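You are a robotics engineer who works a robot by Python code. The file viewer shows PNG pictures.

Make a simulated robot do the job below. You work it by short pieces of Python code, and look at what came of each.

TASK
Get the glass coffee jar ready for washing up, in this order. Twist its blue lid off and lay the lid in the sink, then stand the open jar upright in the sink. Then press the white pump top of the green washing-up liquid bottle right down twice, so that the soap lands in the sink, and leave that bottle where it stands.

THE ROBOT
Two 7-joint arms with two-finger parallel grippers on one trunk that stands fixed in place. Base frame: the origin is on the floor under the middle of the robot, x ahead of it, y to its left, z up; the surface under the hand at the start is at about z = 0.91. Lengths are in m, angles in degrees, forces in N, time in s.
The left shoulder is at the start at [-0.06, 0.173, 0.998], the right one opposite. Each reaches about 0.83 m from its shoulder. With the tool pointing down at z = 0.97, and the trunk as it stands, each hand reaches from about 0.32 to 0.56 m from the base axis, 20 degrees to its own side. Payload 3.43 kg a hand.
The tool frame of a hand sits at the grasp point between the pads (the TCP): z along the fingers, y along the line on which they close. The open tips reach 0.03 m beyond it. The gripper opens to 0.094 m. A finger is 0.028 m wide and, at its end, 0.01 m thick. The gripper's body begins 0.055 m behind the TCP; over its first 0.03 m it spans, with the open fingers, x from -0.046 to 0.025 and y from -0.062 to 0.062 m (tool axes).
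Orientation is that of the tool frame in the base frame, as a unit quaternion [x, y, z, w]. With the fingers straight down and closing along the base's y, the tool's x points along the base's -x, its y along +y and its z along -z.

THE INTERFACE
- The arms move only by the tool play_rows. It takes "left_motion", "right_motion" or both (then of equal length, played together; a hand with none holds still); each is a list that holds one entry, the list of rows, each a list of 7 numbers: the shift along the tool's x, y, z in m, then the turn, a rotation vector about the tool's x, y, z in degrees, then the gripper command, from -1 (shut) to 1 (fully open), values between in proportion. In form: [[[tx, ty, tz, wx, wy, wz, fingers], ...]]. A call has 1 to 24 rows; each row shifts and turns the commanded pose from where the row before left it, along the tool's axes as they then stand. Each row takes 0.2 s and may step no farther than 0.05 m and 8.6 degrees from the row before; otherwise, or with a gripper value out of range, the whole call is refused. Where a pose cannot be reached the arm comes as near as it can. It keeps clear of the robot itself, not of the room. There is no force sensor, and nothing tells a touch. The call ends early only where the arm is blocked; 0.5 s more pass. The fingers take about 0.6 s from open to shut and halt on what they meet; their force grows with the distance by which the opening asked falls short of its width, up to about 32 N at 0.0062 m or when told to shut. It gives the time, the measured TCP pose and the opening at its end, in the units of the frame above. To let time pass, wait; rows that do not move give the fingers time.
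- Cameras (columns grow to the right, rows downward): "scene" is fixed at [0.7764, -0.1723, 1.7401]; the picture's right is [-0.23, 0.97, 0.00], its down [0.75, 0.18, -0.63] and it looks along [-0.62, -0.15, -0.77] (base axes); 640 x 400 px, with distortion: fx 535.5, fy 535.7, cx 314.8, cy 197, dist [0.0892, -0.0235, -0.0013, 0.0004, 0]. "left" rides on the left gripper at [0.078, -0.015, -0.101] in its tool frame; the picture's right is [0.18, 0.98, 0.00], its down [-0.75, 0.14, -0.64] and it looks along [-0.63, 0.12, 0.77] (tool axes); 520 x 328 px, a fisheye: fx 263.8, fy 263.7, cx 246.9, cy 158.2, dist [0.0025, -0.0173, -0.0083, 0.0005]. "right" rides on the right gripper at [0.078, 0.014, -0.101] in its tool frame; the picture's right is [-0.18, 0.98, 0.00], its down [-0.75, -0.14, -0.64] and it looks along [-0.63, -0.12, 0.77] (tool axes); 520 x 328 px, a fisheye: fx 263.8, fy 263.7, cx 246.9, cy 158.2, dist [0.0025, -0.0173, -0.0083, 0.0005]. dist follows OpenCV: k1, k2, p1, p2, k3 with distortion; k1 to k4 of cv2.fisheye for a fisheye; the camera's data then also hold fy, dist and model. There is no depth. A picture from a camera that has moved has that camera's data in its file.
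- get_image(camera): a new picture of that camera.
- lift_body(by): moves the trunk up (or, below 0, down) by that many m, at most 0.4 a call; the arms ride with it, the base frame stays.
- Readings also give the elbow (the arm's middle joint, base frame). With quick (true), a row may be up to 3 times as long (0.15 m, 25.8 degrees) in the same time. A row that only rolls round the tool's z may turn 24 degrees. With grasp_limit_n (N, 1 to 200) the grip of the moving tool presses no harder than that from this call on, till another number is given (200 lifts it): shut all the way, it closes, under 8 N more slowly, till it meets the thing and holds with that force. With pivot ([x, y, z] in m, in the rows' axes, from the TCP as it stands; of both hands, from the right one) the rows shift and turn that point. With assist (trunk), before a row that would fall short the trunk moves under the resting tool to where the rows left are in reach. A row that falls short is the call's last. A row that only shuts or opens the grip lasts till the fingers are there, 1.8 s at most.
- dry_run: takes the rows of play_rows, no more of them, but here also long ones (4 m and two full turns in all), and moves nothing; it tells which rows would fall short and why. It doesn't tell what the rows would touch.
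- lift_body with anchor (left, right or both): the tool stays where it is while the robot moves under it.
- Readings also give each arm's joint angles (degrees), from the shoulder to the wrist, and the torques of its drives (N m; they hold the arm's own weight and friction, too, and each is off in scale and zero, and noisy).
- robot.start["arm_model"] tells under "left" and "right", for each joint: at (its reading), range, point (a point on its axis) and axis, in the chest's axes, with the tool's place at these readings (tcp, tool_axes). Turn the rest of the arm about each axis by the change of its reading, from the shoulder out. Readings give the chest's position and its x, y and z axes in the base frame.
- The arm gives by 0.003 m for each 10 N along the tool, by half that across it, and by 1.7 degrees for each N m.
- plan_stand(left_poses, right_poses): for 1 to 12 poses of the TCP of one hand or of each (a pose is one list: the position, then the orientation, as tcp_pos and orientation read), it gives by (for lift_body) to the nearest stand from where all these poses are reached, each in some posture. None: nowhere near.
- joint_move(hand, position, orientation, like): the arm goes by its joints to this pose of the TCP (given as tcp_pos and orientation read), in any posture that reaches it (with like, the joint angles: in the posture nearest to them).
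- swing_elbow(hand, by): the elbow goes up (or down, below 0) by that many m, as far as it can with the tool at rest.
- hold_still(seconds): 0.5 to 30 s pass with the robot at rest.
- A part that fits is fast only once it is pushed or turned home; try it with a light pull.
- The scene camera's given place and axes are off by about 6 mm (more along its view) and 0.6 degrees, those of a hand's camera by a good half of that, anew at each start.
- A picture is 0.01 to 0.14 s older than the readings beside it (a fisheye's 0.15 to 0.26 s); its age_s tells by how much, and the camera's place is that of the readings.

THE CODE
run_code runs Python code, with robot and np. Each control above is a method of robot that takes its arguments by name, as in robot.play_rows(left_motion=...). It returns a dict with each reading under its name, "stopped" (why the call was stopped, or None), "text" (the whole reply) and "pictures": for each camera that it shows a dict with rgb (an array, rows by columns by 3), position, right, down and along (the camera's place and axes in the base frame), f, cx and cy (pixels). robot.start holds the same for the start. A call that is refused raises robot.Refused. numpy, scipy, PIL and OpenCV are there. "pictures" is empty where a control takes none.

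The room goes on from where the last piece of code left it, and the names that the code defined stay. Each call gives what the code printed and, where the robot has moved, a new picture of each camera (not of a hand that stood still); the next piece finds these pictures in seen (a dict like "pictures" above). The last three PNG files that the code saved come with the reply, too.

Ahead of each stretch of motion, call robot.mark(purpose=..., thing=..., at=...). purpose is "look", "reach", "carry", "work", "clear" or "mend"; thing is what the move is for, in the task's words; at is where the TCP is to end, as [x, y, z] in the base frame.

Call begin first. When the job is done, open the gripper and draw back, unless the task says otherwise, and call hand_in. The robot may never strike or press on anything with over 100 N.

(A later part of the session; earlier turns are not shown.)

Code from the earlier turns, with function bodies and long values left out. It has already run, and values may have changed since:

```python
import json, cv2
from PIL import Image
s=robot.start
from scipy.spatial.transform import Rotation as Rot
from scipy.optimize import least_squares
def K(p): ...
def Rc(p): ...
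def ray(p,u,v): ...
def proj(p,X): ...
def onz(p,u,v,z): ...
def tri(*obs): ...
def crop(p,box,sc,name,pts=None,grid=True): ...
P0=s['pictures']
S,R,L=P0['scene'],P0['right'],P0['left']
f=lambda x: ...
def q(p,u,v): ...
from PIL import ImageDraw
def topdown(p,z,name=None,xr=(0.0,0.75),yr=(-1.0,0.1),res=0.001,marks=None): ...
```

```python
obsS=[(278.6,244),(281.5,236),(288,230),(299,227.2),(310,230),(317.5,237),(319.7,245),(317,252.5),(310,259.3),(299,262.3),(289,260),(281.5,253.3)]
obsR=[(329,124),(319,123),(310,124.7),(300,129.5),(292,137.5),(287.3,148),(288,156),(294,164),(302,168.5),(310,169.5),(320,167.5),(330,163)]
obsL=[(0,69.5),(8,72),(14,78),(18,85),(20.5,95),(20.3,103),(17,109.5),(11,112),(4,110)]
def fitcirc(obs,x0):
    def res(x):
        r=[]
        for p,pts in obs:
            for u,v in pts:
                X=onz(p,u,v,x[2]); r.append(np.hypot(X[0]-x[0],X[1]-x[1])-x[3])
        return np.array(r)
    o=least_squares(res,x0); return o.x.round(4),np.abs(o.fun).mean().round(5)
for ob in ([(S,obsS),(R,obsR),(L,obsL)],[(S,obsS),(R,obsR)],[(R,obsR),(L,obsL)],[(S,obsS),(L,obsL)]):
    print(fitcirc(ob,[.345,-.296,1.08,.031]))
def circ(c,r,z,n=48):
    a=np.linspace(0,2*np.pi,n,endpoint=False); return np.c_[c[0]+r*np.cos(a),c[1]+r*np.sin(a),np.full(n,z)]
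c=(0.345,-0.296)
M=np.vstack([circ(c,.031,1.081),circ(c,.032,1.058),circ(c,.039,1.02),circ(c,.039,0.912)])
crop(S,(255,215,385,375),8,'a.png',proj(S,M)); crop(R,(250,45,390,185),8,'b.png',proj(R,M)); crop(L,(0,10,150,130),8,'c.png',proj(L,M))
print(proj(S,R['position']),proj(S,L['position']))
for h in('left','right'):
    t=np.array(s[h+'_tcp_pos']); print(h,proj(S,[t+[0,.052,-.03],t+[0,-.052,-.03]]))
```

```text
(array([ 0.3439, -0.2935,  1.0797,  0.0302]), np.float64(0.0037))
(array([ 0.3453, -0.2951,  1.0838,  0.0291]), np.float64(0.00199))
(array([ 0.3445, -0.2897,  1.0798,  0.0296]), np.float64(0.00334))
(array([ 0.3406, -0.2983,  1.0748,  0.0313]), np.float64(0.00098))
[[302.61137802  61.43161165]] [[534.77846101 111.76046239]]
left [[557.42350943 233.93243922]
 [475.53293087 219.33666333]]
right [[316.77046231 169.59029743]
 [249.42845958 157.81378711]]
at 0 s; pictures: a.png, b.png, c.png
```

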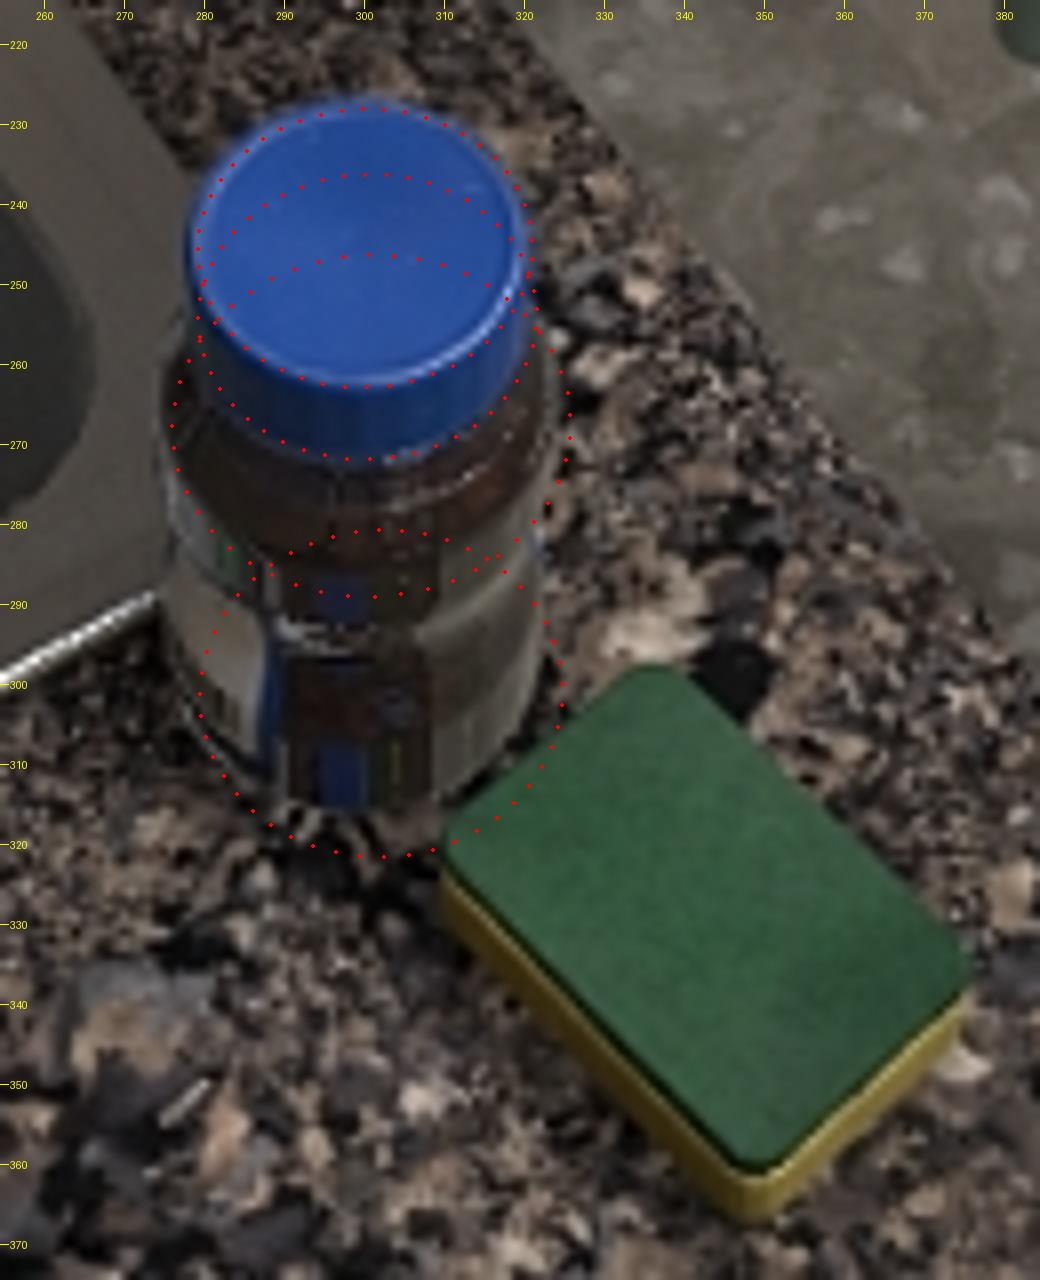

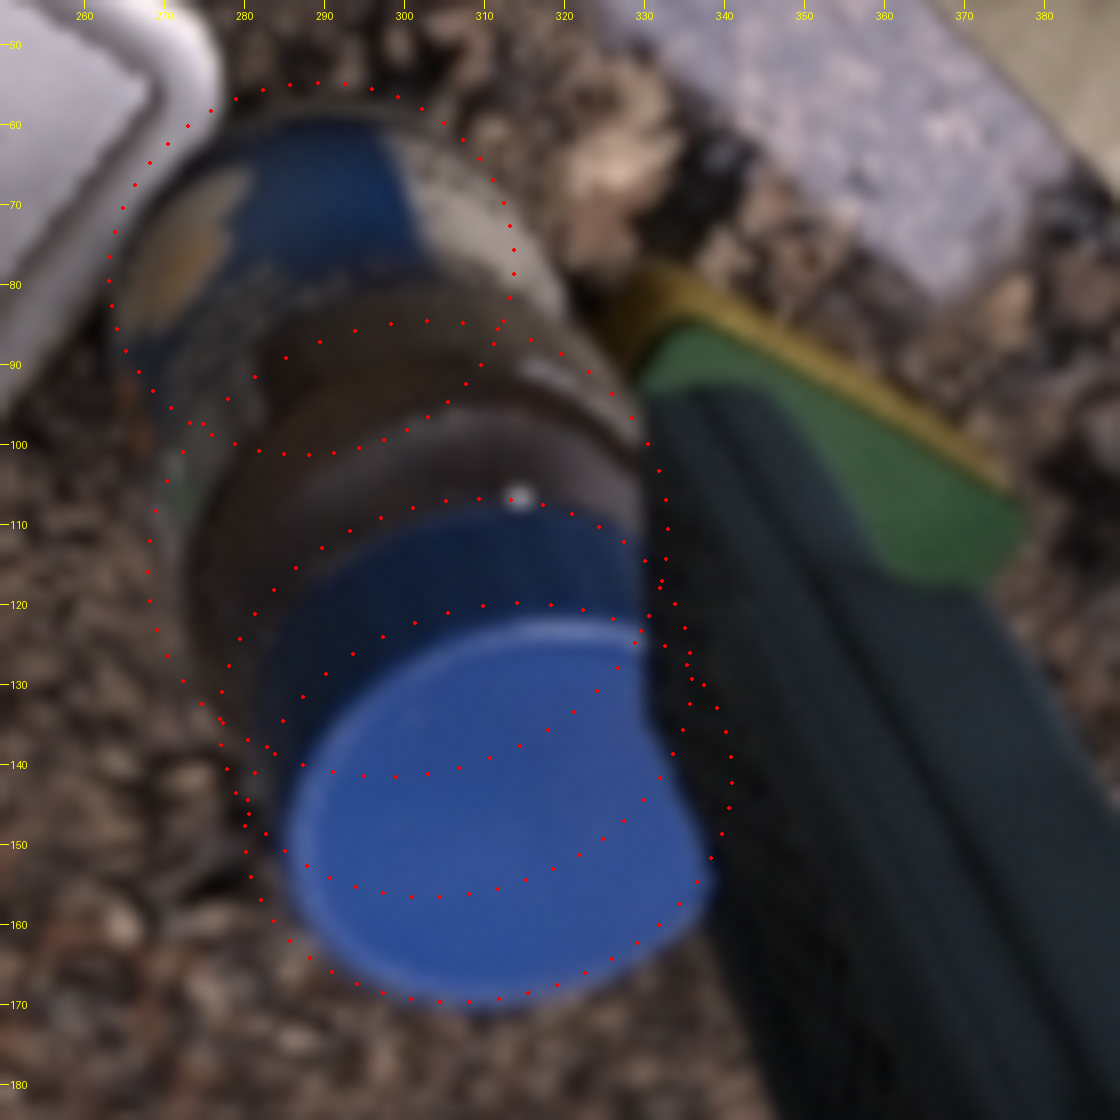

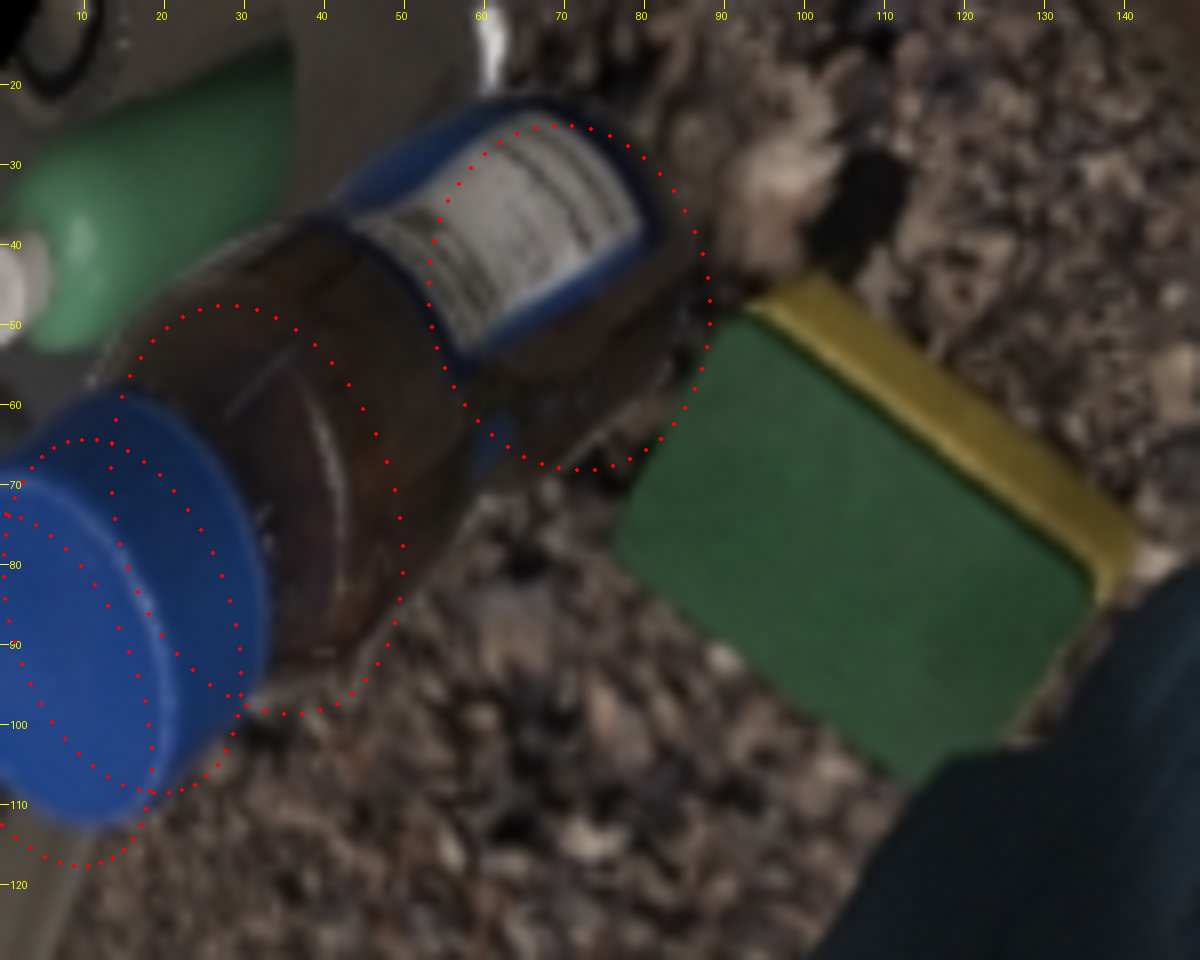

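```python
AM=s['arm_model']; state=dict(s)
def chest(st=None):
    st=st or state
    return np.array(st['chest position']),np.array(st['chest axes']).T
def fk(h,qd,st=None,full=False):
    m=AM[h]; Rm=np.eye(3); t=np.zeros(3); pts=[]
    for i in range(7):
        a=np.array(m['axis'][i]);a=a/np.linalg.norm(a);p=np.array(m['point'][i])
        pts.append(Rm@p+t)
        Ri=Rot.from_rotvec(a*np.radians(qd[i]-m['at'][i])).as_matrix()
        t=t+Rm@(p-Ri@p); Rm=Rm@Ri
    cp,cR=chest(st)
    P=cp+cR@(Rm@np.array(m['tcp'])+t); Rt=cR@Rm@np.array(m['tool_axes']).T
    if full: return P,Rt,[cp+cR@x for x in pts]
    return P,Rt
print(fk('left',s['left_joint angles'],full=True)); print(fk('right',s['right_joint angles'])[0])
def ik(h,P,Rt,q0,w=0.00005):
    rg=np.array(AM[h]['range']); q0=np.clip(np.array(q0,float),rg[:,0]+.1,rg[:,1]-.1)
    def res(qq):
        p,r=fk(h,qq); return np.r_[p-P,0.2*Rot.from_matrix(r@Rt.T).as_rotvec(),w*(qq-q0)]
    o=least_squares(res,q0,bounds=(rg[:,0],rg[:,1])); return o.x.round(1),np.linalg.norm(o.fun[:6]).round(4)
def down(az):
    # tool pointing down; az = azimuth (deg) of tool x (camera side)
    a=np.radians(az); x=np.array([np.cos(a),np.sin(a),0]); z=np.array([0,0,-1.]); return np.c_[x,np.cross(z,x),z]
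def side(az,pitch,camup=True):
    a=np.radians(az);p=np.radians(pitch)
    z=np.array([np.cos(a)*np.cos(p),np.sin(a)*np.cos(p),-np.sin(p)]); x=np.array([np.cos(a)*np.sin(p),np.sin(a)*np.sin(p),np.cos(p)])
    if not camup:x=-x
    return np.c_[x,np.cross(z,x),z]
J=np.array([0.344,-0.294])
for up in (True,False):
  for az in(-35,-45,-55):
    for j7 in(-120,120):
        q0=list(s['left_joint angles']);q0[6]=j7;q0[5]=20
        qq,e=ik('left',np.r_[J,0.985],side(az,5,up),q0)
        print(up,az,qq,e,fk('left',qq,full=True)[2][3].round(3))
for az in(0,10,-10,20):
    q0=list(s['right_joint angles']);q0[6]=160
    qq,e=ik('right',np.r_[J,1.085],down(az),q0,w=1e-5);print(az,qq,e)
```

```text
(array([ 0.29609357, -0.00900169,  1.18338898]), array([[-9.99986663e-01, -6.02694586e-05,  4.15297373e-04],
       [-4.31235363e-05,  9.99999947e-01,  6.60493965e-04],
       [-4.15340388e-04,  6.32114654e-04, -9.99986323e-01]]), [array([-0.08263388,  0.11929715,  0.85010265]), array([-0.06079636,  0.173512  ,  0.996984  ]), array([-0.03084379,  0.17567189,  1.08887639]), array([0.06444078, 0.15718465, 1.29569273]), array([0.1381879 , 0.11110224, 1.34844355]), array([ 0.29598977, -0.00905761,  1.38842389]), array([ 0.29600564, -0.00900433,  1.31836312])])
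[ 0.25538484 -0.34406054  1.18280365]
True -35 [ -53.4   50.     2.9  107.7 -155.    60.9  -32.9] 0.0003 [0.133 0.031 1.215]
True -35 [-64.6  50.7 -11.2 107.7  26.  -56.9 156.9] 0.0001 [0.097 0.007 1.226]
True -45 [ -85.2   59.   -44.4  109.8    5.1  -50.3 -164.4] 0.0001 [ 0.022 -0.046  1.221]
True -45 [-55.1  47.6  -4.9 109.8   9.2 -54.  159.6] 0.0001 [0.127 0.039 1.225]
True -55 [ -73.1   52.3  -34.2  109.6  -11.7  -53.3 -166.9] 0.0001 [ 0.074 -0.007  1.231]
True -55 [-44.6  46.    2.3 109.6  -7.9 -49.2 162.8] 0.0001 [0.155 0.072 1.216]
False -35 [-50.9  50.2   6.1 107.7  24.5 -61.7 -35. ] 0.0001 [0.14  0.036 1.211]
False -35 [ -63.9   50.6  -10.3  107.7 -154.    57.1  156.3] 0.0002 [0.1   0.008 1.225]
False -45 [-40.4  48.5  13.5 109.8   9.9 -56.  -34.6] 0.0001 [0.168 0.071 1.203]
False -45 [-98.8  77.8 -67.4 109.8  -0.2 -49.2  47.5] 0.0001 [-0.053 -0.108  1.159]
False -55 [-28.   48.8  23.5 109.6  -4.5 -47.7 -35.1] 0.0001 [0.196 0.11  1.185]
False -55 [-87.6  64.8 -55.8 109.6 -12.5 -57.4  35.6] 0.0001 [ 0.012 -0.066  1.203]
0 [-55.9   9.2 -63.8  82.2 -10.4  82.6 172. ] 0.0
10 [ 22.5   5.2  26.   82.2 -22.6  85.5 172. ] 0.0
-10 [113.8 -26.1  85.   82.2  12.   82.8 163.5] 0.0
20 [ 38.1   6.3  43.8  82.2 -24.9  86.4 163.9] 0.0
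at 0 s; pictures: none, as the robot has not moved
```

```python
from scipy.spatial.transform import Slerp
def pose(h,st=None):
    st=st or state
    return np.array(st[h+'_tcp_pos'],float),Rot.from_quat(st[h+'_orientation']).as_matrix()
def ease(n,k=0.2):
    # trapezoid speed profile, n steps
    t=(np.arange(n)+.5)/n; v=np.minimum(1,np.minimum(t,1-t)/k+0.15) if k>0 else np.ones(n)
    return np.cumsum(v)/v.sum()
def bez(pts,t):
    pts=[np.array(p,float) for p in pts]
    while len(pts)>1: pts=[a+(b-a)*t for a,b in zip(pts,pts[1:])]
    return pts[0]
def slerp(Ra,Rb,t): return Ra@Rot.from_rotvec(t*Rot.from_matrix(Ra.T@Rb).as_rotvec()).as_matrix()
def torows(start,poses,grips):
    p,r=start; rows=[]
    if np.isscalar(grips): grips=[grips]*len(poses)
    for (P,Rt),g in zip(poses,grips):
        rows.append([*map(float,r.T@(P-p)),*map(float,Rot.from_matrix(r.T@Rt).as_rotvec(degrees=True)),float(g)]); p,r=P,Rt
    return rows
def mx(rows):
    a=np.array(rows); return len(rows),np.linalg.norm(a[:,:3],axis=1).max().round(4),np.linalg.norm(a[:,3:6],axis=1).max().round(2)
def G(w): return float(np.clip(2*w/0.094-1,-1,1))
log=[]
def play(**kw):
    global state
    kw2={k:([v] if k.endswith('_motion') else v) for k,v in kw.items()}
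    r=robot.play_rows(**kw2); state={**state,**{k:v for k,v in r.items() if k!='pictures'}}; log.append(r)
    print(r['text']); return r
def dry(**kw):
    kw2={k:([v] if k.endswith('_motion') else v) for k,v in kw.items()}
    r=robot.dry_run(**kw2); print(r['text']); return r
AZ=-45
RL=side(AZ,3); 
Lpre=np.r_[J,0.985]-0.095*RL[:,2]+[0,0,0.01]
pL,rL=pose('left'); pR,rR=pose('right')
n=23; T=ease(n,0.15)
Lp=[(bez([pL,[0.28,-0.10,1.12],Lpre-0.05*RL[:,2]+[0,0,.02],Lpre],t),slerp(rL,RL,t)) for t in T]
Rp=[(bez([pR,[0.32,-0.31,1.19],np.r_[J,1.15]],t),down(180-160*t)) for t in T]
lrows=torows((pL,rL),Lp,1); rrows=torows((pR,rR),Rp,1)
print(mx(lrows),mx(rrows))
r=dry(left_motion=lrows,right_motion=rrows); print(r.keys())
qq=s['left_joint angles']
for P,Rt in Lp[::2]:
    qq,e=ik('left',P,Rt,qq); print(P.round(3),qq,e)
```

```text
(23, np.float64(0.0172), np.float64(7.2)) (23, np.float64(0.0065), np.float64(7.8))
every row is in reach
dict_keys(['stopped', 'text', 'every row is in reach', 'pictures'])
[ 0.297 -0.013  1.182] [-61.8  21.2 -22.5  65.2 -11.4 100.8  38.6] 0.0
[ 0.293 -0.032  1.168] [-61.1  19.9 -22.8  69.7  -4.7  94.7  46.3] 0.0
[ 0.287 -0.059  1.147] [-60.6  17.2 -23.2  78.3   3.5  83.6  55.2] 0.0
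[ 0.28  -0.084  1.125] [-60.4  14.3 -23.4  88.4  11.3  70.2  61.7] 0.0
[ 0.274 -0.109  1.103] [-60.   11.9 -23.1  99.   20.2  55.2  65.1] 0.0
[ 0.269 -0.133  1.082] [-58.6  10.7 -21.4 109.4  33.6  39.8  63. ] 0.0
[ 0.265 -0.155  1.061] [-54.4  11.1 -16.2 118.7  59.6  26.   47.6] 0.0001
[ 0.263 -0.176  1.043] [-61.1  14.7 -22.2 126.4 109.8  24.7   9.9] 0.0003
[ 0.263 -0.194  1.026] [-70.1  21.7 -29.7 131.6 144.6  37.4  -9. ] 0.0001
[ 0.266 -0.21   1.013] [-79.7  31.8 -36.8 133.8 164.   52.3  -6.4] 0.0002
[ 0.273 -0.222  1.003] [-114.5  103.7  -93.4  132.3  164.    68.3   86.2] 0.0115
[ 0.277 -0.227  1.   ] [-116.   118.   -99.2  130.7  164.    62.5  107. ] 0.0149
at 0 s; pictures: scene
```

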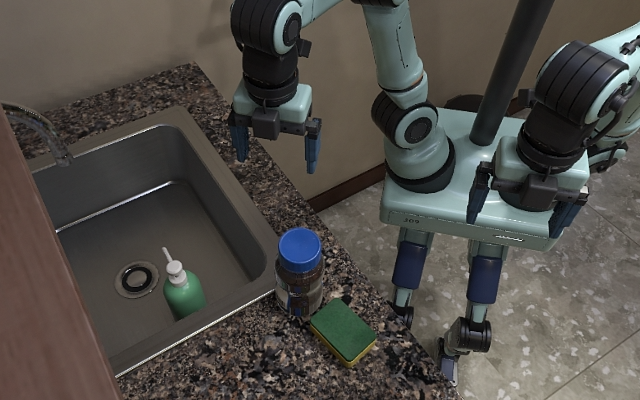

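```python
q0=np.array(s['left_joint angles'])
for seed in ([-55,25,-10,130,10,-55,155],[-45,25,0,130,10,-55,145],[-35,25,10,130,10,-55,135]):
    qq,e=ik('left',Lpre,RL,seed,w=1e-4); print(qq,e,fk('left',qq,full=True)[2][3].round(3))
    qg,e=ik('left',np.r_[J,0.985],RL,qq,w=1e-4); print('   grasp',qg,e,fk('left',qg,full=True)[2][3].round(3))
qL,e=ik('left',Lpre,RL,[-45,25,0,130,10,-55,145],w=1e-4)
for t in np.linspace(0,1,11):
    P,Rt,pts=fk('left',q0+(qL-q0)*t,full=True)
    print(round(t,1),P.round(3),'tip',(P+0.03*Rt[:,2]).round(3),'cam',(P+Rt@[.078,-.015,-.101]).round(3),'wrist',pts[5].round(3))
print(Lpre)
```

```text
[-57.7  37.1  -4.8 131.4  10.  -66.9 160.6] 0.0001 [0.101 0.079 1.262]
   grasp [-55.1  48.5  -5.3 110.    8.  -56.9 160.7] 0.0001 [0.129 0.036 1.221]
[-48.   37.1   6.1 131.4  10.2 -68.  153.9] 0.0001 [0.125 0.097 1.252]
   grasp [-46.9  48.5   4.9 110.    8.  -57.8 153. ] 0.0001 [0.152 0.054 1.211]
[-38.4  38.4  17.  131.4  10.3 -69.1 147.1] 0.0001 [0.148 0.113 1.238]
   grasp [-38.8  49.6  15.  110.    7.9 -58.8 145.3] 0.0001 [0.174 0.072 1.196]
0.0 [ 0.296 -0.009  1.183] tip [ 0.296 -0.009  1.153] cam [ 0.218 -0.024  1.284] wrist [ 0.296 -0.009  1.388]
0.1 [ 0.318 -0.064  1.144] tip [ 0.321 -0.068  1.114] cam [ 0.234 -0.077  1.24 ] wrist [ 0.299 -0.036  1.346]
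0.2 [ 0.332 -0.116  1.109] tip [ 0.337 -0.125  1.081] cam [ 0.245 -0.127  1.203] wrist [ 0.297 -0.059  1.303]
0.3 [ 0.337 -0.164  1.079] tip [ 0.344 -0.177  1.052] cam [ 0.251 -0.171  1.174] wrist [ 0.289 -0.078  1.259]
0.4 [ 0.337 -0.205  1.054] tip [ 0.345 -0.221  1.03 ] cam [ 0.255 -0.206  1.153] wrist [ 0.277 -0.093  1.215]
0.5 [ 0.332 -0.236  1.034] tip [ 0.342 -0.255  1.014] cam [ 0.255 -0.228  1.137] wrist [ 0.261 -0.103  1.173]
0.6 [ 0.324 -0.256  1.019] tip [ 0.336 -0.278  1.002] cam [ 0.254 -0.238  1.125] wrist [ 0.24  -0.108  1.133]
0.7 [ 0.315 -0.265  1.008] tip [ 0.329 -0.288  0.995] cam [ 0.251 -0.233  1.115] wrist [ 0.217 -0.108  1.097]
0.8 [ 0.304 -0.263  1.002] tip [ 0.321 -0.286  0.993] cam [ 0.245 -0.215  1.105] wrist [ 0.19  -0.104  1.064]
0.9 [ 0.292 -0.25   0.999] tip [ 0.311 -0.272  0.994] cam [ 0.235 -0.186  1.095] wrist [ 0.162 -0.095  1.035]
1.0 [ 0.277 -0.227  1.   ] tip [ 0.299 -0.248  0.999] cam [ 0.219 -0.148  1.083] wrist [ 0.132 -0.082  1.011]
[ 0.27691692 -0.22691692  0.99997192]
at 0 s; pictures: none, as the robot has not moved
```

```python
def box(x,y,z,st=0.01):
    g=np.meshgrid(*[np.linspace(a,b,max(2,int(np.ceil((b-a)/st))+1)) for a,b in(x,y,z)]); return np.c_[g[0].ravel(),g[1].ravel(),g[2].ravel()]
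def gpts(h,w=0.094):
    cy=-.015 if h=='left' else .014
    return np.vstack([box((-.014,.014),(w/2,w/2+.011),(0,.03)),box((-.014,.014),(-w/2-.011,-w/2),(0,.03)),
        box((-.014,.014),(w/2,w/2+.016),(-.055,0)),box((-.014,.014),(-w/2-.016,-w/2),(-.055,0)),
        box((-.046,.025),(-.062,.062),(-.085,-.055)),box((-.04,.04),(-.055,.055),(-.13,-.085)),box((-.045,.045),(-.045,.045),(-.25,-.13),.02),
        box((.04,.10),(cy-.02,cy+.02),(-.135,-.085))])
from scipy.spatial import cKDTree
def world(h,P,Rt,w=0.094): return P+gpts(h,w)@Rt.T
def dcyl(X,c,r,z0,z1):
    dr=np.hypot(X[:,0]-c[0],X[:,1]-c[1])-r; dz=np.maximum(X[:,2]-z1,z0-X[:,2])
    return np.where((dr>0)&(dz>0),np.hypot(dr,dz),np.maximum(dr,dz)).min()
tR=cKDTree(world('right',pR,rR))
for back,up in[(0.095,.01),(0.13,.01),(0.15,.01),(0.15,.04),(0.17,.04),(0.17,.08),(0.13,.1)]:
  for sh in(0,0.03):
    Pm=np.r_[J,0.985]-back*RL[:,2]+[sh,sh,up]
    qq,e=ik('left',Pm,RL,[-45,35,5,135,10,-70,150],w=1e-4)
    dj=[];dr=[];zz=[]
    for t in np.linspace(0,1,21):
        P,Rt=fk('left',q0+(qq-q0)*t); X=world('left',P,Rt)
        dj.append(dcyl(X,J,.04,.9,1.08)); dr.append(tR.query(X)[0].min()); zz.append(X[:,2].min())
    print(back,up,sh,Pm.round(3),qq,e,'jar',round(min(dj),3),'right',round(min(dr),3),'z',round(min(zz),3))
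```

```text
0.095 0.01 0 [ 0.277 -0.227  1.   ] [-46.4  37.3   8.  131.4  10.2 -68.2 152.8] 0.0 jar -0.023 right 0.023 z 0.95
0.095 0.01 0.03 [ 0.307 -0.197  1.   ] [-41.3  34.3   5.6 132.1   2.8 -65.3 155.8] 0.0001 jar -0.005 right 0.053 z 0.946
0.13 0.01 0 [ 0.252 -0.202  1.002] [-46.9  34.    8.5 138.7  11.2 -72.2 153.5] 0.0 jar -0.029 right 0.031 z 0.949
0.13 0.01 0.03 [ 0.282 -0.172  1.002] [-41.4  30.7   5.6 139.4   3.  -68.9 156.3] 0.0001 jar 0.017 right 0.061 z 0.942
0.15 0.01 0 [ 0.238 -0.188  1.003] [-47.2  32.2   8.8 142.7  11.9 -74.4 153.9] 0.0 jar -0.025 right 0.036 z 0.947
0.15 0.01 0.03 [ 0.268 -0.158  1.003] [-41.5  28.6   5.6 143.4   3.2 -70.9 156.5] 0.0001 jar 0.023 right 0.066 z 0.941
0.15 0.04 0 [ 0.238 -0.188  1.033] [-48.5  26.4   9.8 142.   14.9 -68.3 152.3] 0.0 jar -0.018 right 0.039 z 0.978
0.15 0.04 0.03 [ 0.268 -0.158  1.033] [-42.9  22.8   6.5 142.7   6.  -64.6 155.6] 0.0001 jar 0.023 right 0.068 z 0.971
0.17 0.04 0 [ 0.224 -0.174  1.034] [-49.   24.2  10.2 145.9  15.8 -70.  152.8] 0.0001 jar -0.013 right 0.045 z 0.978
0.17 0.04 0.03 [ 0.254 -0.144  1.034] [-43.2  20.3   6.6 146.7   6.3 -66.  155.9] 0.0001 jar 0.026 right 0.074 z 0.971
0.17 0.08 0 [ 0.224 -0.174  1.074] [-50.7  16.8  11.2 143.7  20.4 -61.1 149.7] 0.0001 jar 0.009 right 0.054 z 1.018
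0.17 0.08 0.03 [ 0.254 -0.144  1.074] [-45.3  12.9   7.5 144.5  10.5 -56.8 153.9] 0.0001 jar 0.032 right 0.078 z 1.01
0.13 0.1 0 [ 0.252 -0.202  1.092] [-50.6  19.3  10.5 134.8  20.7 -55.  147.3] 0.0001 jar 0.013 right 0.043 z 1.033
0.13 0.1 0.03 [ 0.282 -0.172  1.092] [-45.6  16.    7.6 135.5  11.8 -51.  151.9] 0.0001 jar 0.033 right 0.068 z 1.025
at 0 s; pictures: none, as the robot has not moved
```

```python
Pm=np.array([0.292,-0.150,1.065])
qq,e=ik('left',Pm,RL,[-45,20,5,135,10,-55,150],w=1e-4)
dj=[];dr=[];zz=[]
for t in np.linspace(0,1,21):
    P,Rt=fk('left',q0+(qq-q0)*t); X=world('left',P,Rt)
    dj.append(dcyl(X,J,.04,.9,1.08)); dr.append(tR.query(X)[0].min()); zz.append(X[:,2].min())
print(qq,e,min(dj),min(dr),min(zz))
def upd(r):
    global state
    state={**state,**{k:v for k,v in r.items() if k!='pictures'}}; log.append(r); print(r['text']); return r
if min(dj)>0.04:
    robot.mark(purpose='reach',thing='glass coffee jar',at=[float(J[0]),float(J[1]),0.985])
    r=upd(robot.joint_move(hand='left',position=Pm.tolist(),orientation=Rot.from_matrix(RL).as_quat().tolist(),like=qq.tolist()))
```

```text
[-41.9  17.1   5.2 138.8   3.8 -54.9 156.6] 0.0001 0.03647806556667791 0.08146360584778721 0.9990680767724958
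at 0 s; pictures: none, as the robot has not moved
```

```python
Pm=np.array([0.295,-0.135,1.07])
qq,e=ik('left',Pm,RL,[-45,20,5,135,10,-55,150],w=1e-4)
dj=[];dr=[];zz=[]
for t in np.linspace(0,1,21):
    P,Rt=fk('left',q0+(qq-q0)*t); X=world('left',P,Rt)
    dj.append(dcyl(X,J,.04,.9,1.08)); dr.append(tR.query(X)[0].min()); zz.append(X[:,2].min())
print(qq,e,min(dj),min(dr),min(zz))
if min(dj)>0.04:
    robot.mark(purpose='reach',thing='glass coffee jar',at=[float(J[0]),float(J[1]),0.985])
    r=upd(robot.joint_move(hand='left',position=Pm.tolist(),orientation=Rot.from_matrix(RL).as_quat().tolist(),like=qq.tolist()))
```

```text
[-40.5  14.4   4.4 139.9   1.2 -53.2 158. ] 0.0001 0.0474976535946526 0.09429655866426022 1.0010536329498776
t: 4.1
left_tcp_pos: [0.2946, -0.1344, 1.0703]
left_orientation: [0.669, -0.277, 0.637, 0.265]
left_finger_gap: 0.094
left_joint angles: [-37.8, 14.6, 7.0, 140.3, 1.0, -53.9, 157.6]
left_joint torques: [-2.51, -7.58, 2.65, -4.92, -0.41, -1.18, 0.02]
left_elbow: [0.0727, 0.2067, 1.2884]
right_tcp_pos: [0.2564, -0.3435, 1.1834]
right_orientation: [0.0, 1.0, 0.0, 0.0]
right_finger_gap: 0.0938
right_joint angles: [50.5, -10.5, 36.7, 76.6, -11.0, 98.5, -18.0]
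right_joint torques: [-2.32, -11.7, 2.4, -5.85, 0.07, 0.04, -0.02]
right_elbow: [-0.0178, -0.2451, 1.3085]
trunk travel left (down, up): [-0.275, 0.06]
chest position: [-0.0904, 0.0001, 1.0018]
chest axes: [[0.9892, 0.0, -0.1469], [0.0, 1.0, 0.0], [0.1469, 0.0, 0.9892]]
at 4 s; pictures: scene, left
```

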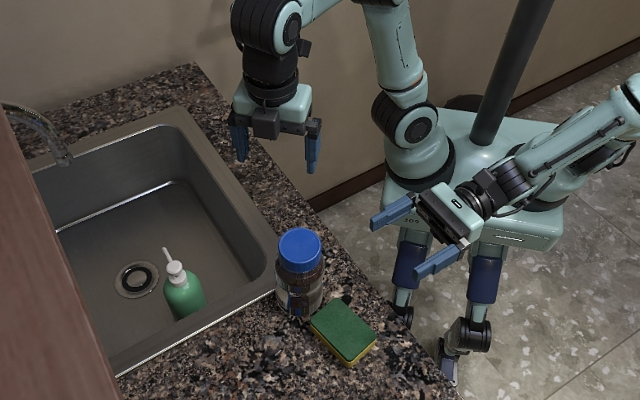

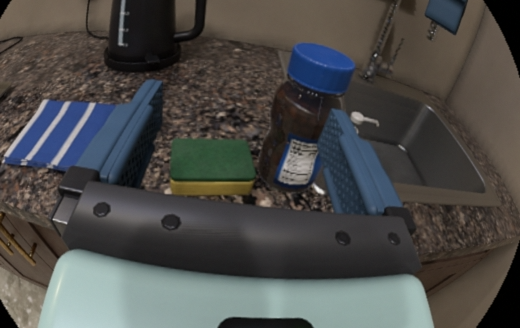

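```python
L1=seen['left']; S1=seen['scene']
print({k:v for k,v in L1.items() if k!='rgb'})
c=J
M=np.vstack([circ(c,.031,1.078),circ(c,.032,1.055),circ(c,.039,1.02),circ(c,.039,0.912)])
crop(L1,(240,30,400,205),7,'a.png',proj(L1,M))
crop(L1,(330,0,510,210),6,'b.png')
crop(S1,(340,130,560,300),6,'c.png',proj(S1,[L1['position']]))
```

```text
{'position': array([ 0.2354, -0.0557,  1.1518]), 'right': array([-0.6881, -0.7015,  0.1852]), 'down': array([-0.5797,  0.3782, -0.7218]), 'along': array([ 0.4363, -0.604 , -0.6669]), 'f': 263.8, 'cx': 246.9, 'cy': 158.2, 'fy': 263.7, 'dist': array([ 0.0025, -0.0173, -0.0083,  0.0005]), 'model': 'fisheye', 'age_s': 0.168}
at 4 s; pictures: a.png, b.png, c.png
```

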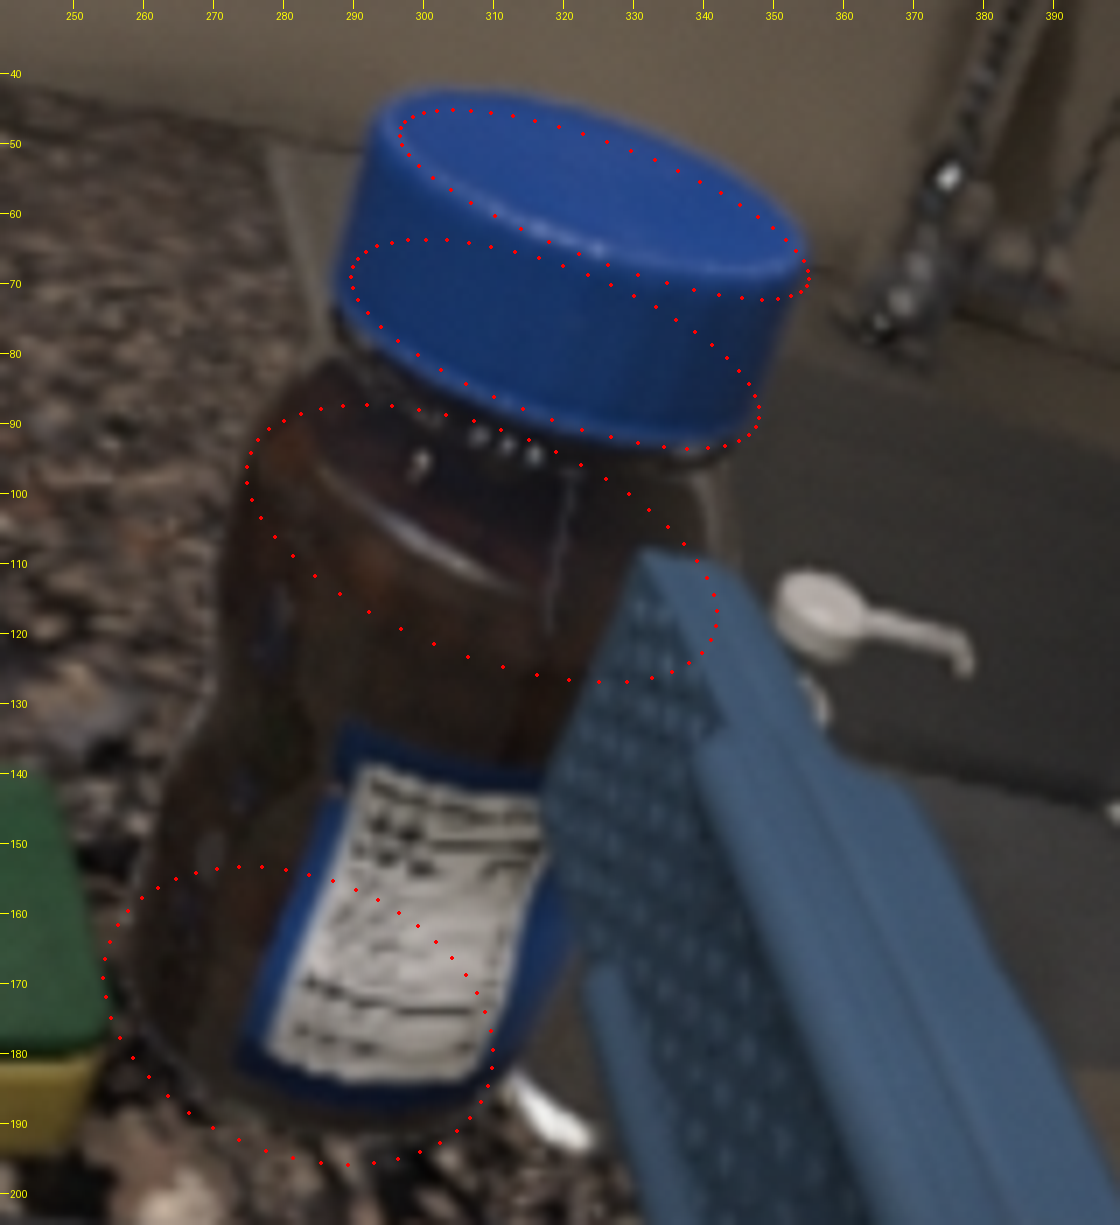

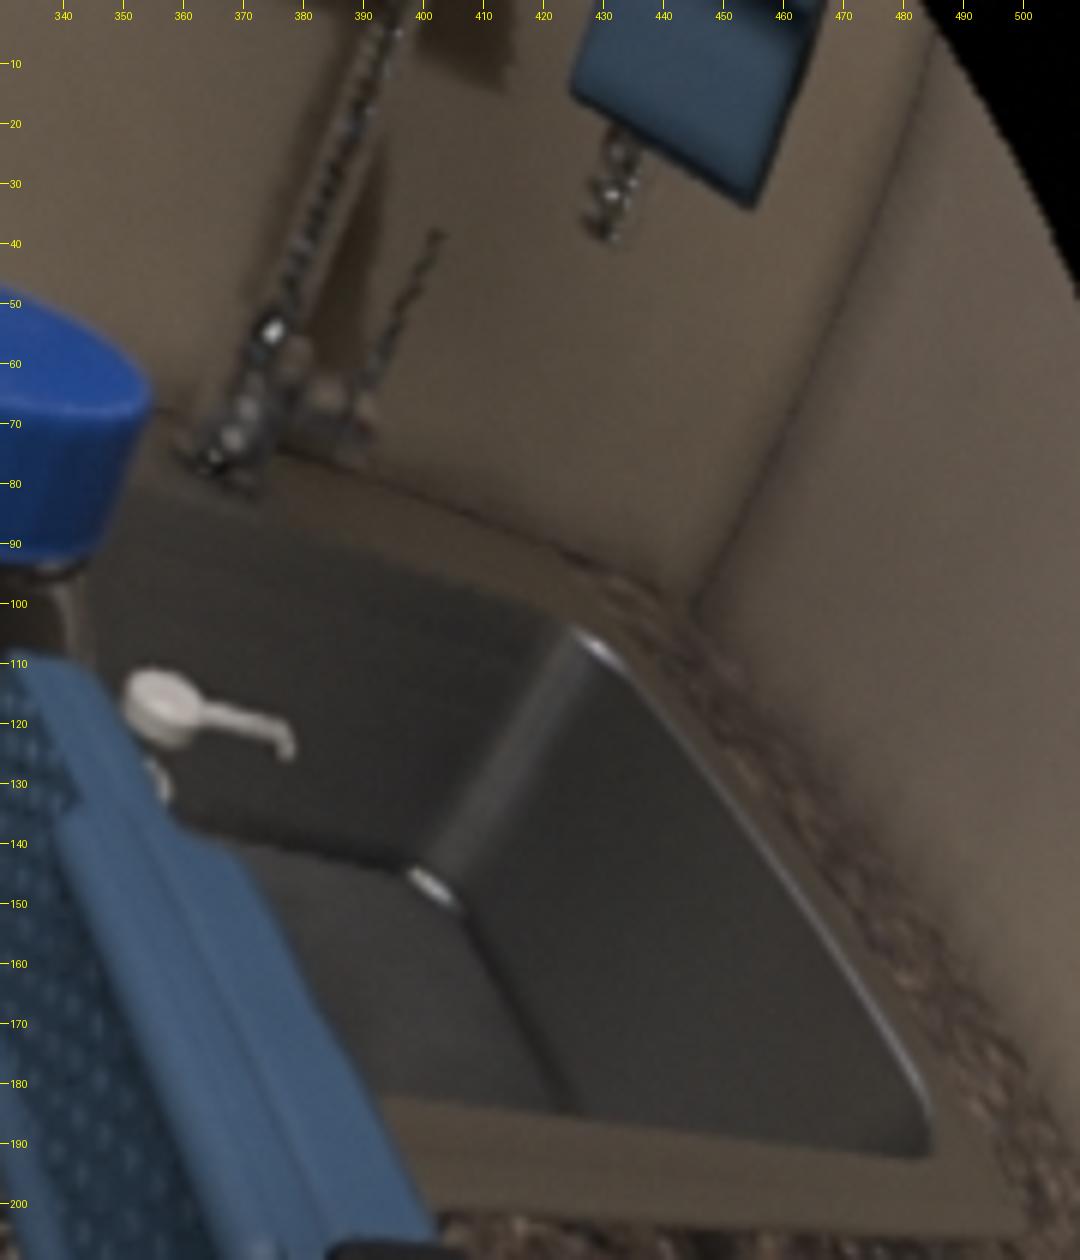

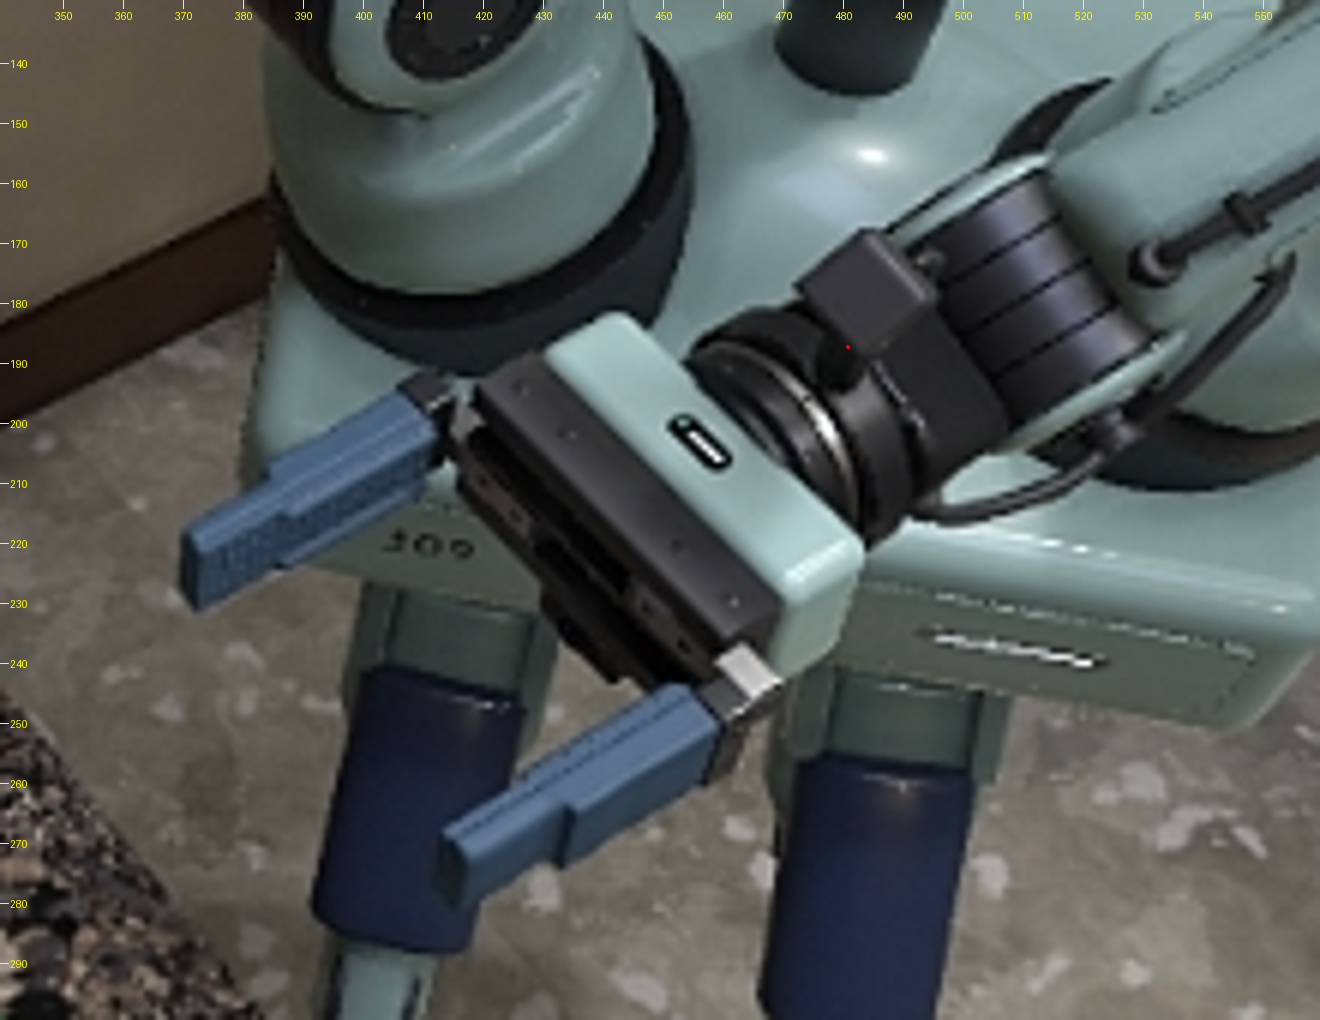

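```python
J=np.array([0.345,-0.293])
Lpre=np.r_[J,0.985]-0.09*RL[:,2]+[0,0,0.002]
pL,rL=pose('left'); pR,rR=pose('right')
n=21; T=ease(n,0.12)
Lp=[(bez([pL,Lpre-0.05*RL[:,2]+[0.005,0.005,.015],Lpre],t),slerp(rL,RL,t)) for t in T]
Rp=[(bez([pR,[0.32,-0.31,1.19],np.r_[J,1.145]],t),down(180-160*t)) for t in T]
lrows=torows((pL,rL),Lp,1); rrows=torows((pR,rR),Rp,1)
print(mx(lrows),mx(rrows))
print('jar',min(dcyl(world('left',*a),J,.04,.9,1.082) for a in Lp),min(dcyl(world('right',*a),J,.04,.9,1.082) for a in Rp),
      'hands',min(cKDTree(world('left',*a)).query(world('right',*b))[0].min() for a,b in zip(Lp,Rp)))
r=dry(left_motion=lrows,right_motion=rrows)
if 'every row' in r['text']:
    robot.mark(purpose='reach',thing='glass coffee jar and its blue lid',at=[float(J[0]),float(J[1]),1.145])
    r=play(left_motion=lrows,right_motion=rrows)
```

```text
(21, np.float64(0.0091), np.float64(0.01)) (21, np.float64(0.0071), np.float64(8.34))
jar 0.03557693005654549 0.03378296842795779 hands 0.10842511331364942
every row is in reach
t: 8.6
left_tcp_pos: [0.2809, -0.2296, 0.9915]
left_orientation: [0.67, -0.279, 0.636, 0.263]
left_finger_gap: 0.094
left_joint angles: [-45.2, 38.9, 8.3, 130.5, 9.2, -68.8, 152.5]
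left_joint torques: [-3.63, -11.38, 2.89, -4.28, -0.47, -0.98, -0.05]
left_elbow: [0.1366, 0.0942, 1.2426]
right_tcp_pos: [0.3447, -0.2946, 1.1449]
right_orientation: [0.985, 0.174, -0.001, -0.001]
right_finger_gap: 0.0938
right_joint angles: [37.1, 8.9, 50.3, 69.2, -28.4, 99.5, 164.8]
right_joint torques: [-4.04, -16.29, 4.59, -4.69, 0.23, -0.13, 0.01]
right_elbow: [0.0541, -0.3015, 1.27]
left joints allow a turn about the tool's z of: [160.0, -120.0]
right joints allow a turn about the tool's z of: [10.0, -350.0]
trunk travel left (down, up): [-0.275, 0.06]
chest position: [-0.0901, -0.0006, 1.0017]
chest axes: [[0.989, 0.0, -0.1476], [0.0, 1.0, 0.0], [0.1476, 0.0, 0.989]]
at 9 s; pictures: scene, right, left
```

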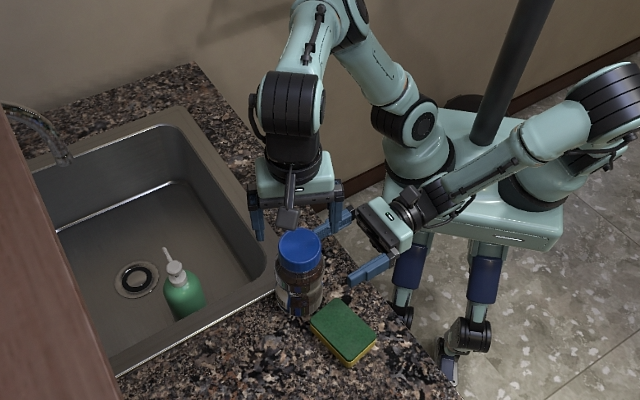

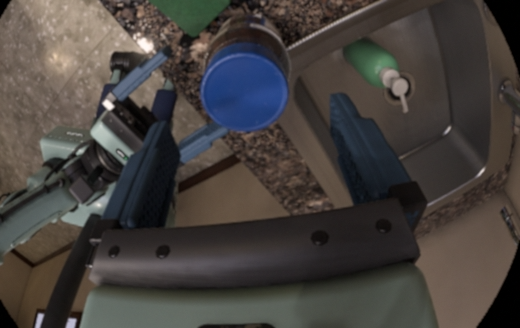

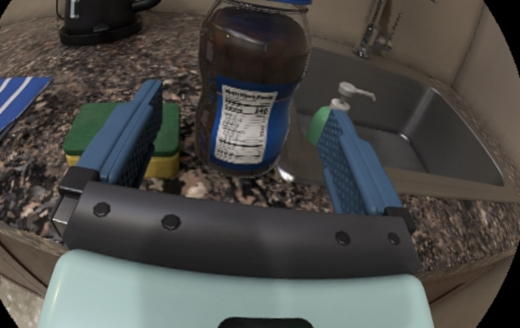

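```python
L2=seen['left']; S2=seen['scene']; R2=seen['right']; st2=dict(state)
c=J
M=np.vstack([circ(c,.031,1.08),circ(c,.032,1.056),circ(c,.039,1.02),circ(c,.036,0.97),circ(c,.038,0.93)])
crop(L2,(170,0,340,190),7,'a.png',proj(L2,M))
crop(R2,(180,0,310,145),8,'b.png',proj(R2,circ(c,.031,1.08)))
crop(R2,(280,0,520,220),5,'c.png')
```

```text
at 9 s; pictures: a.png, b.png, c.png
```

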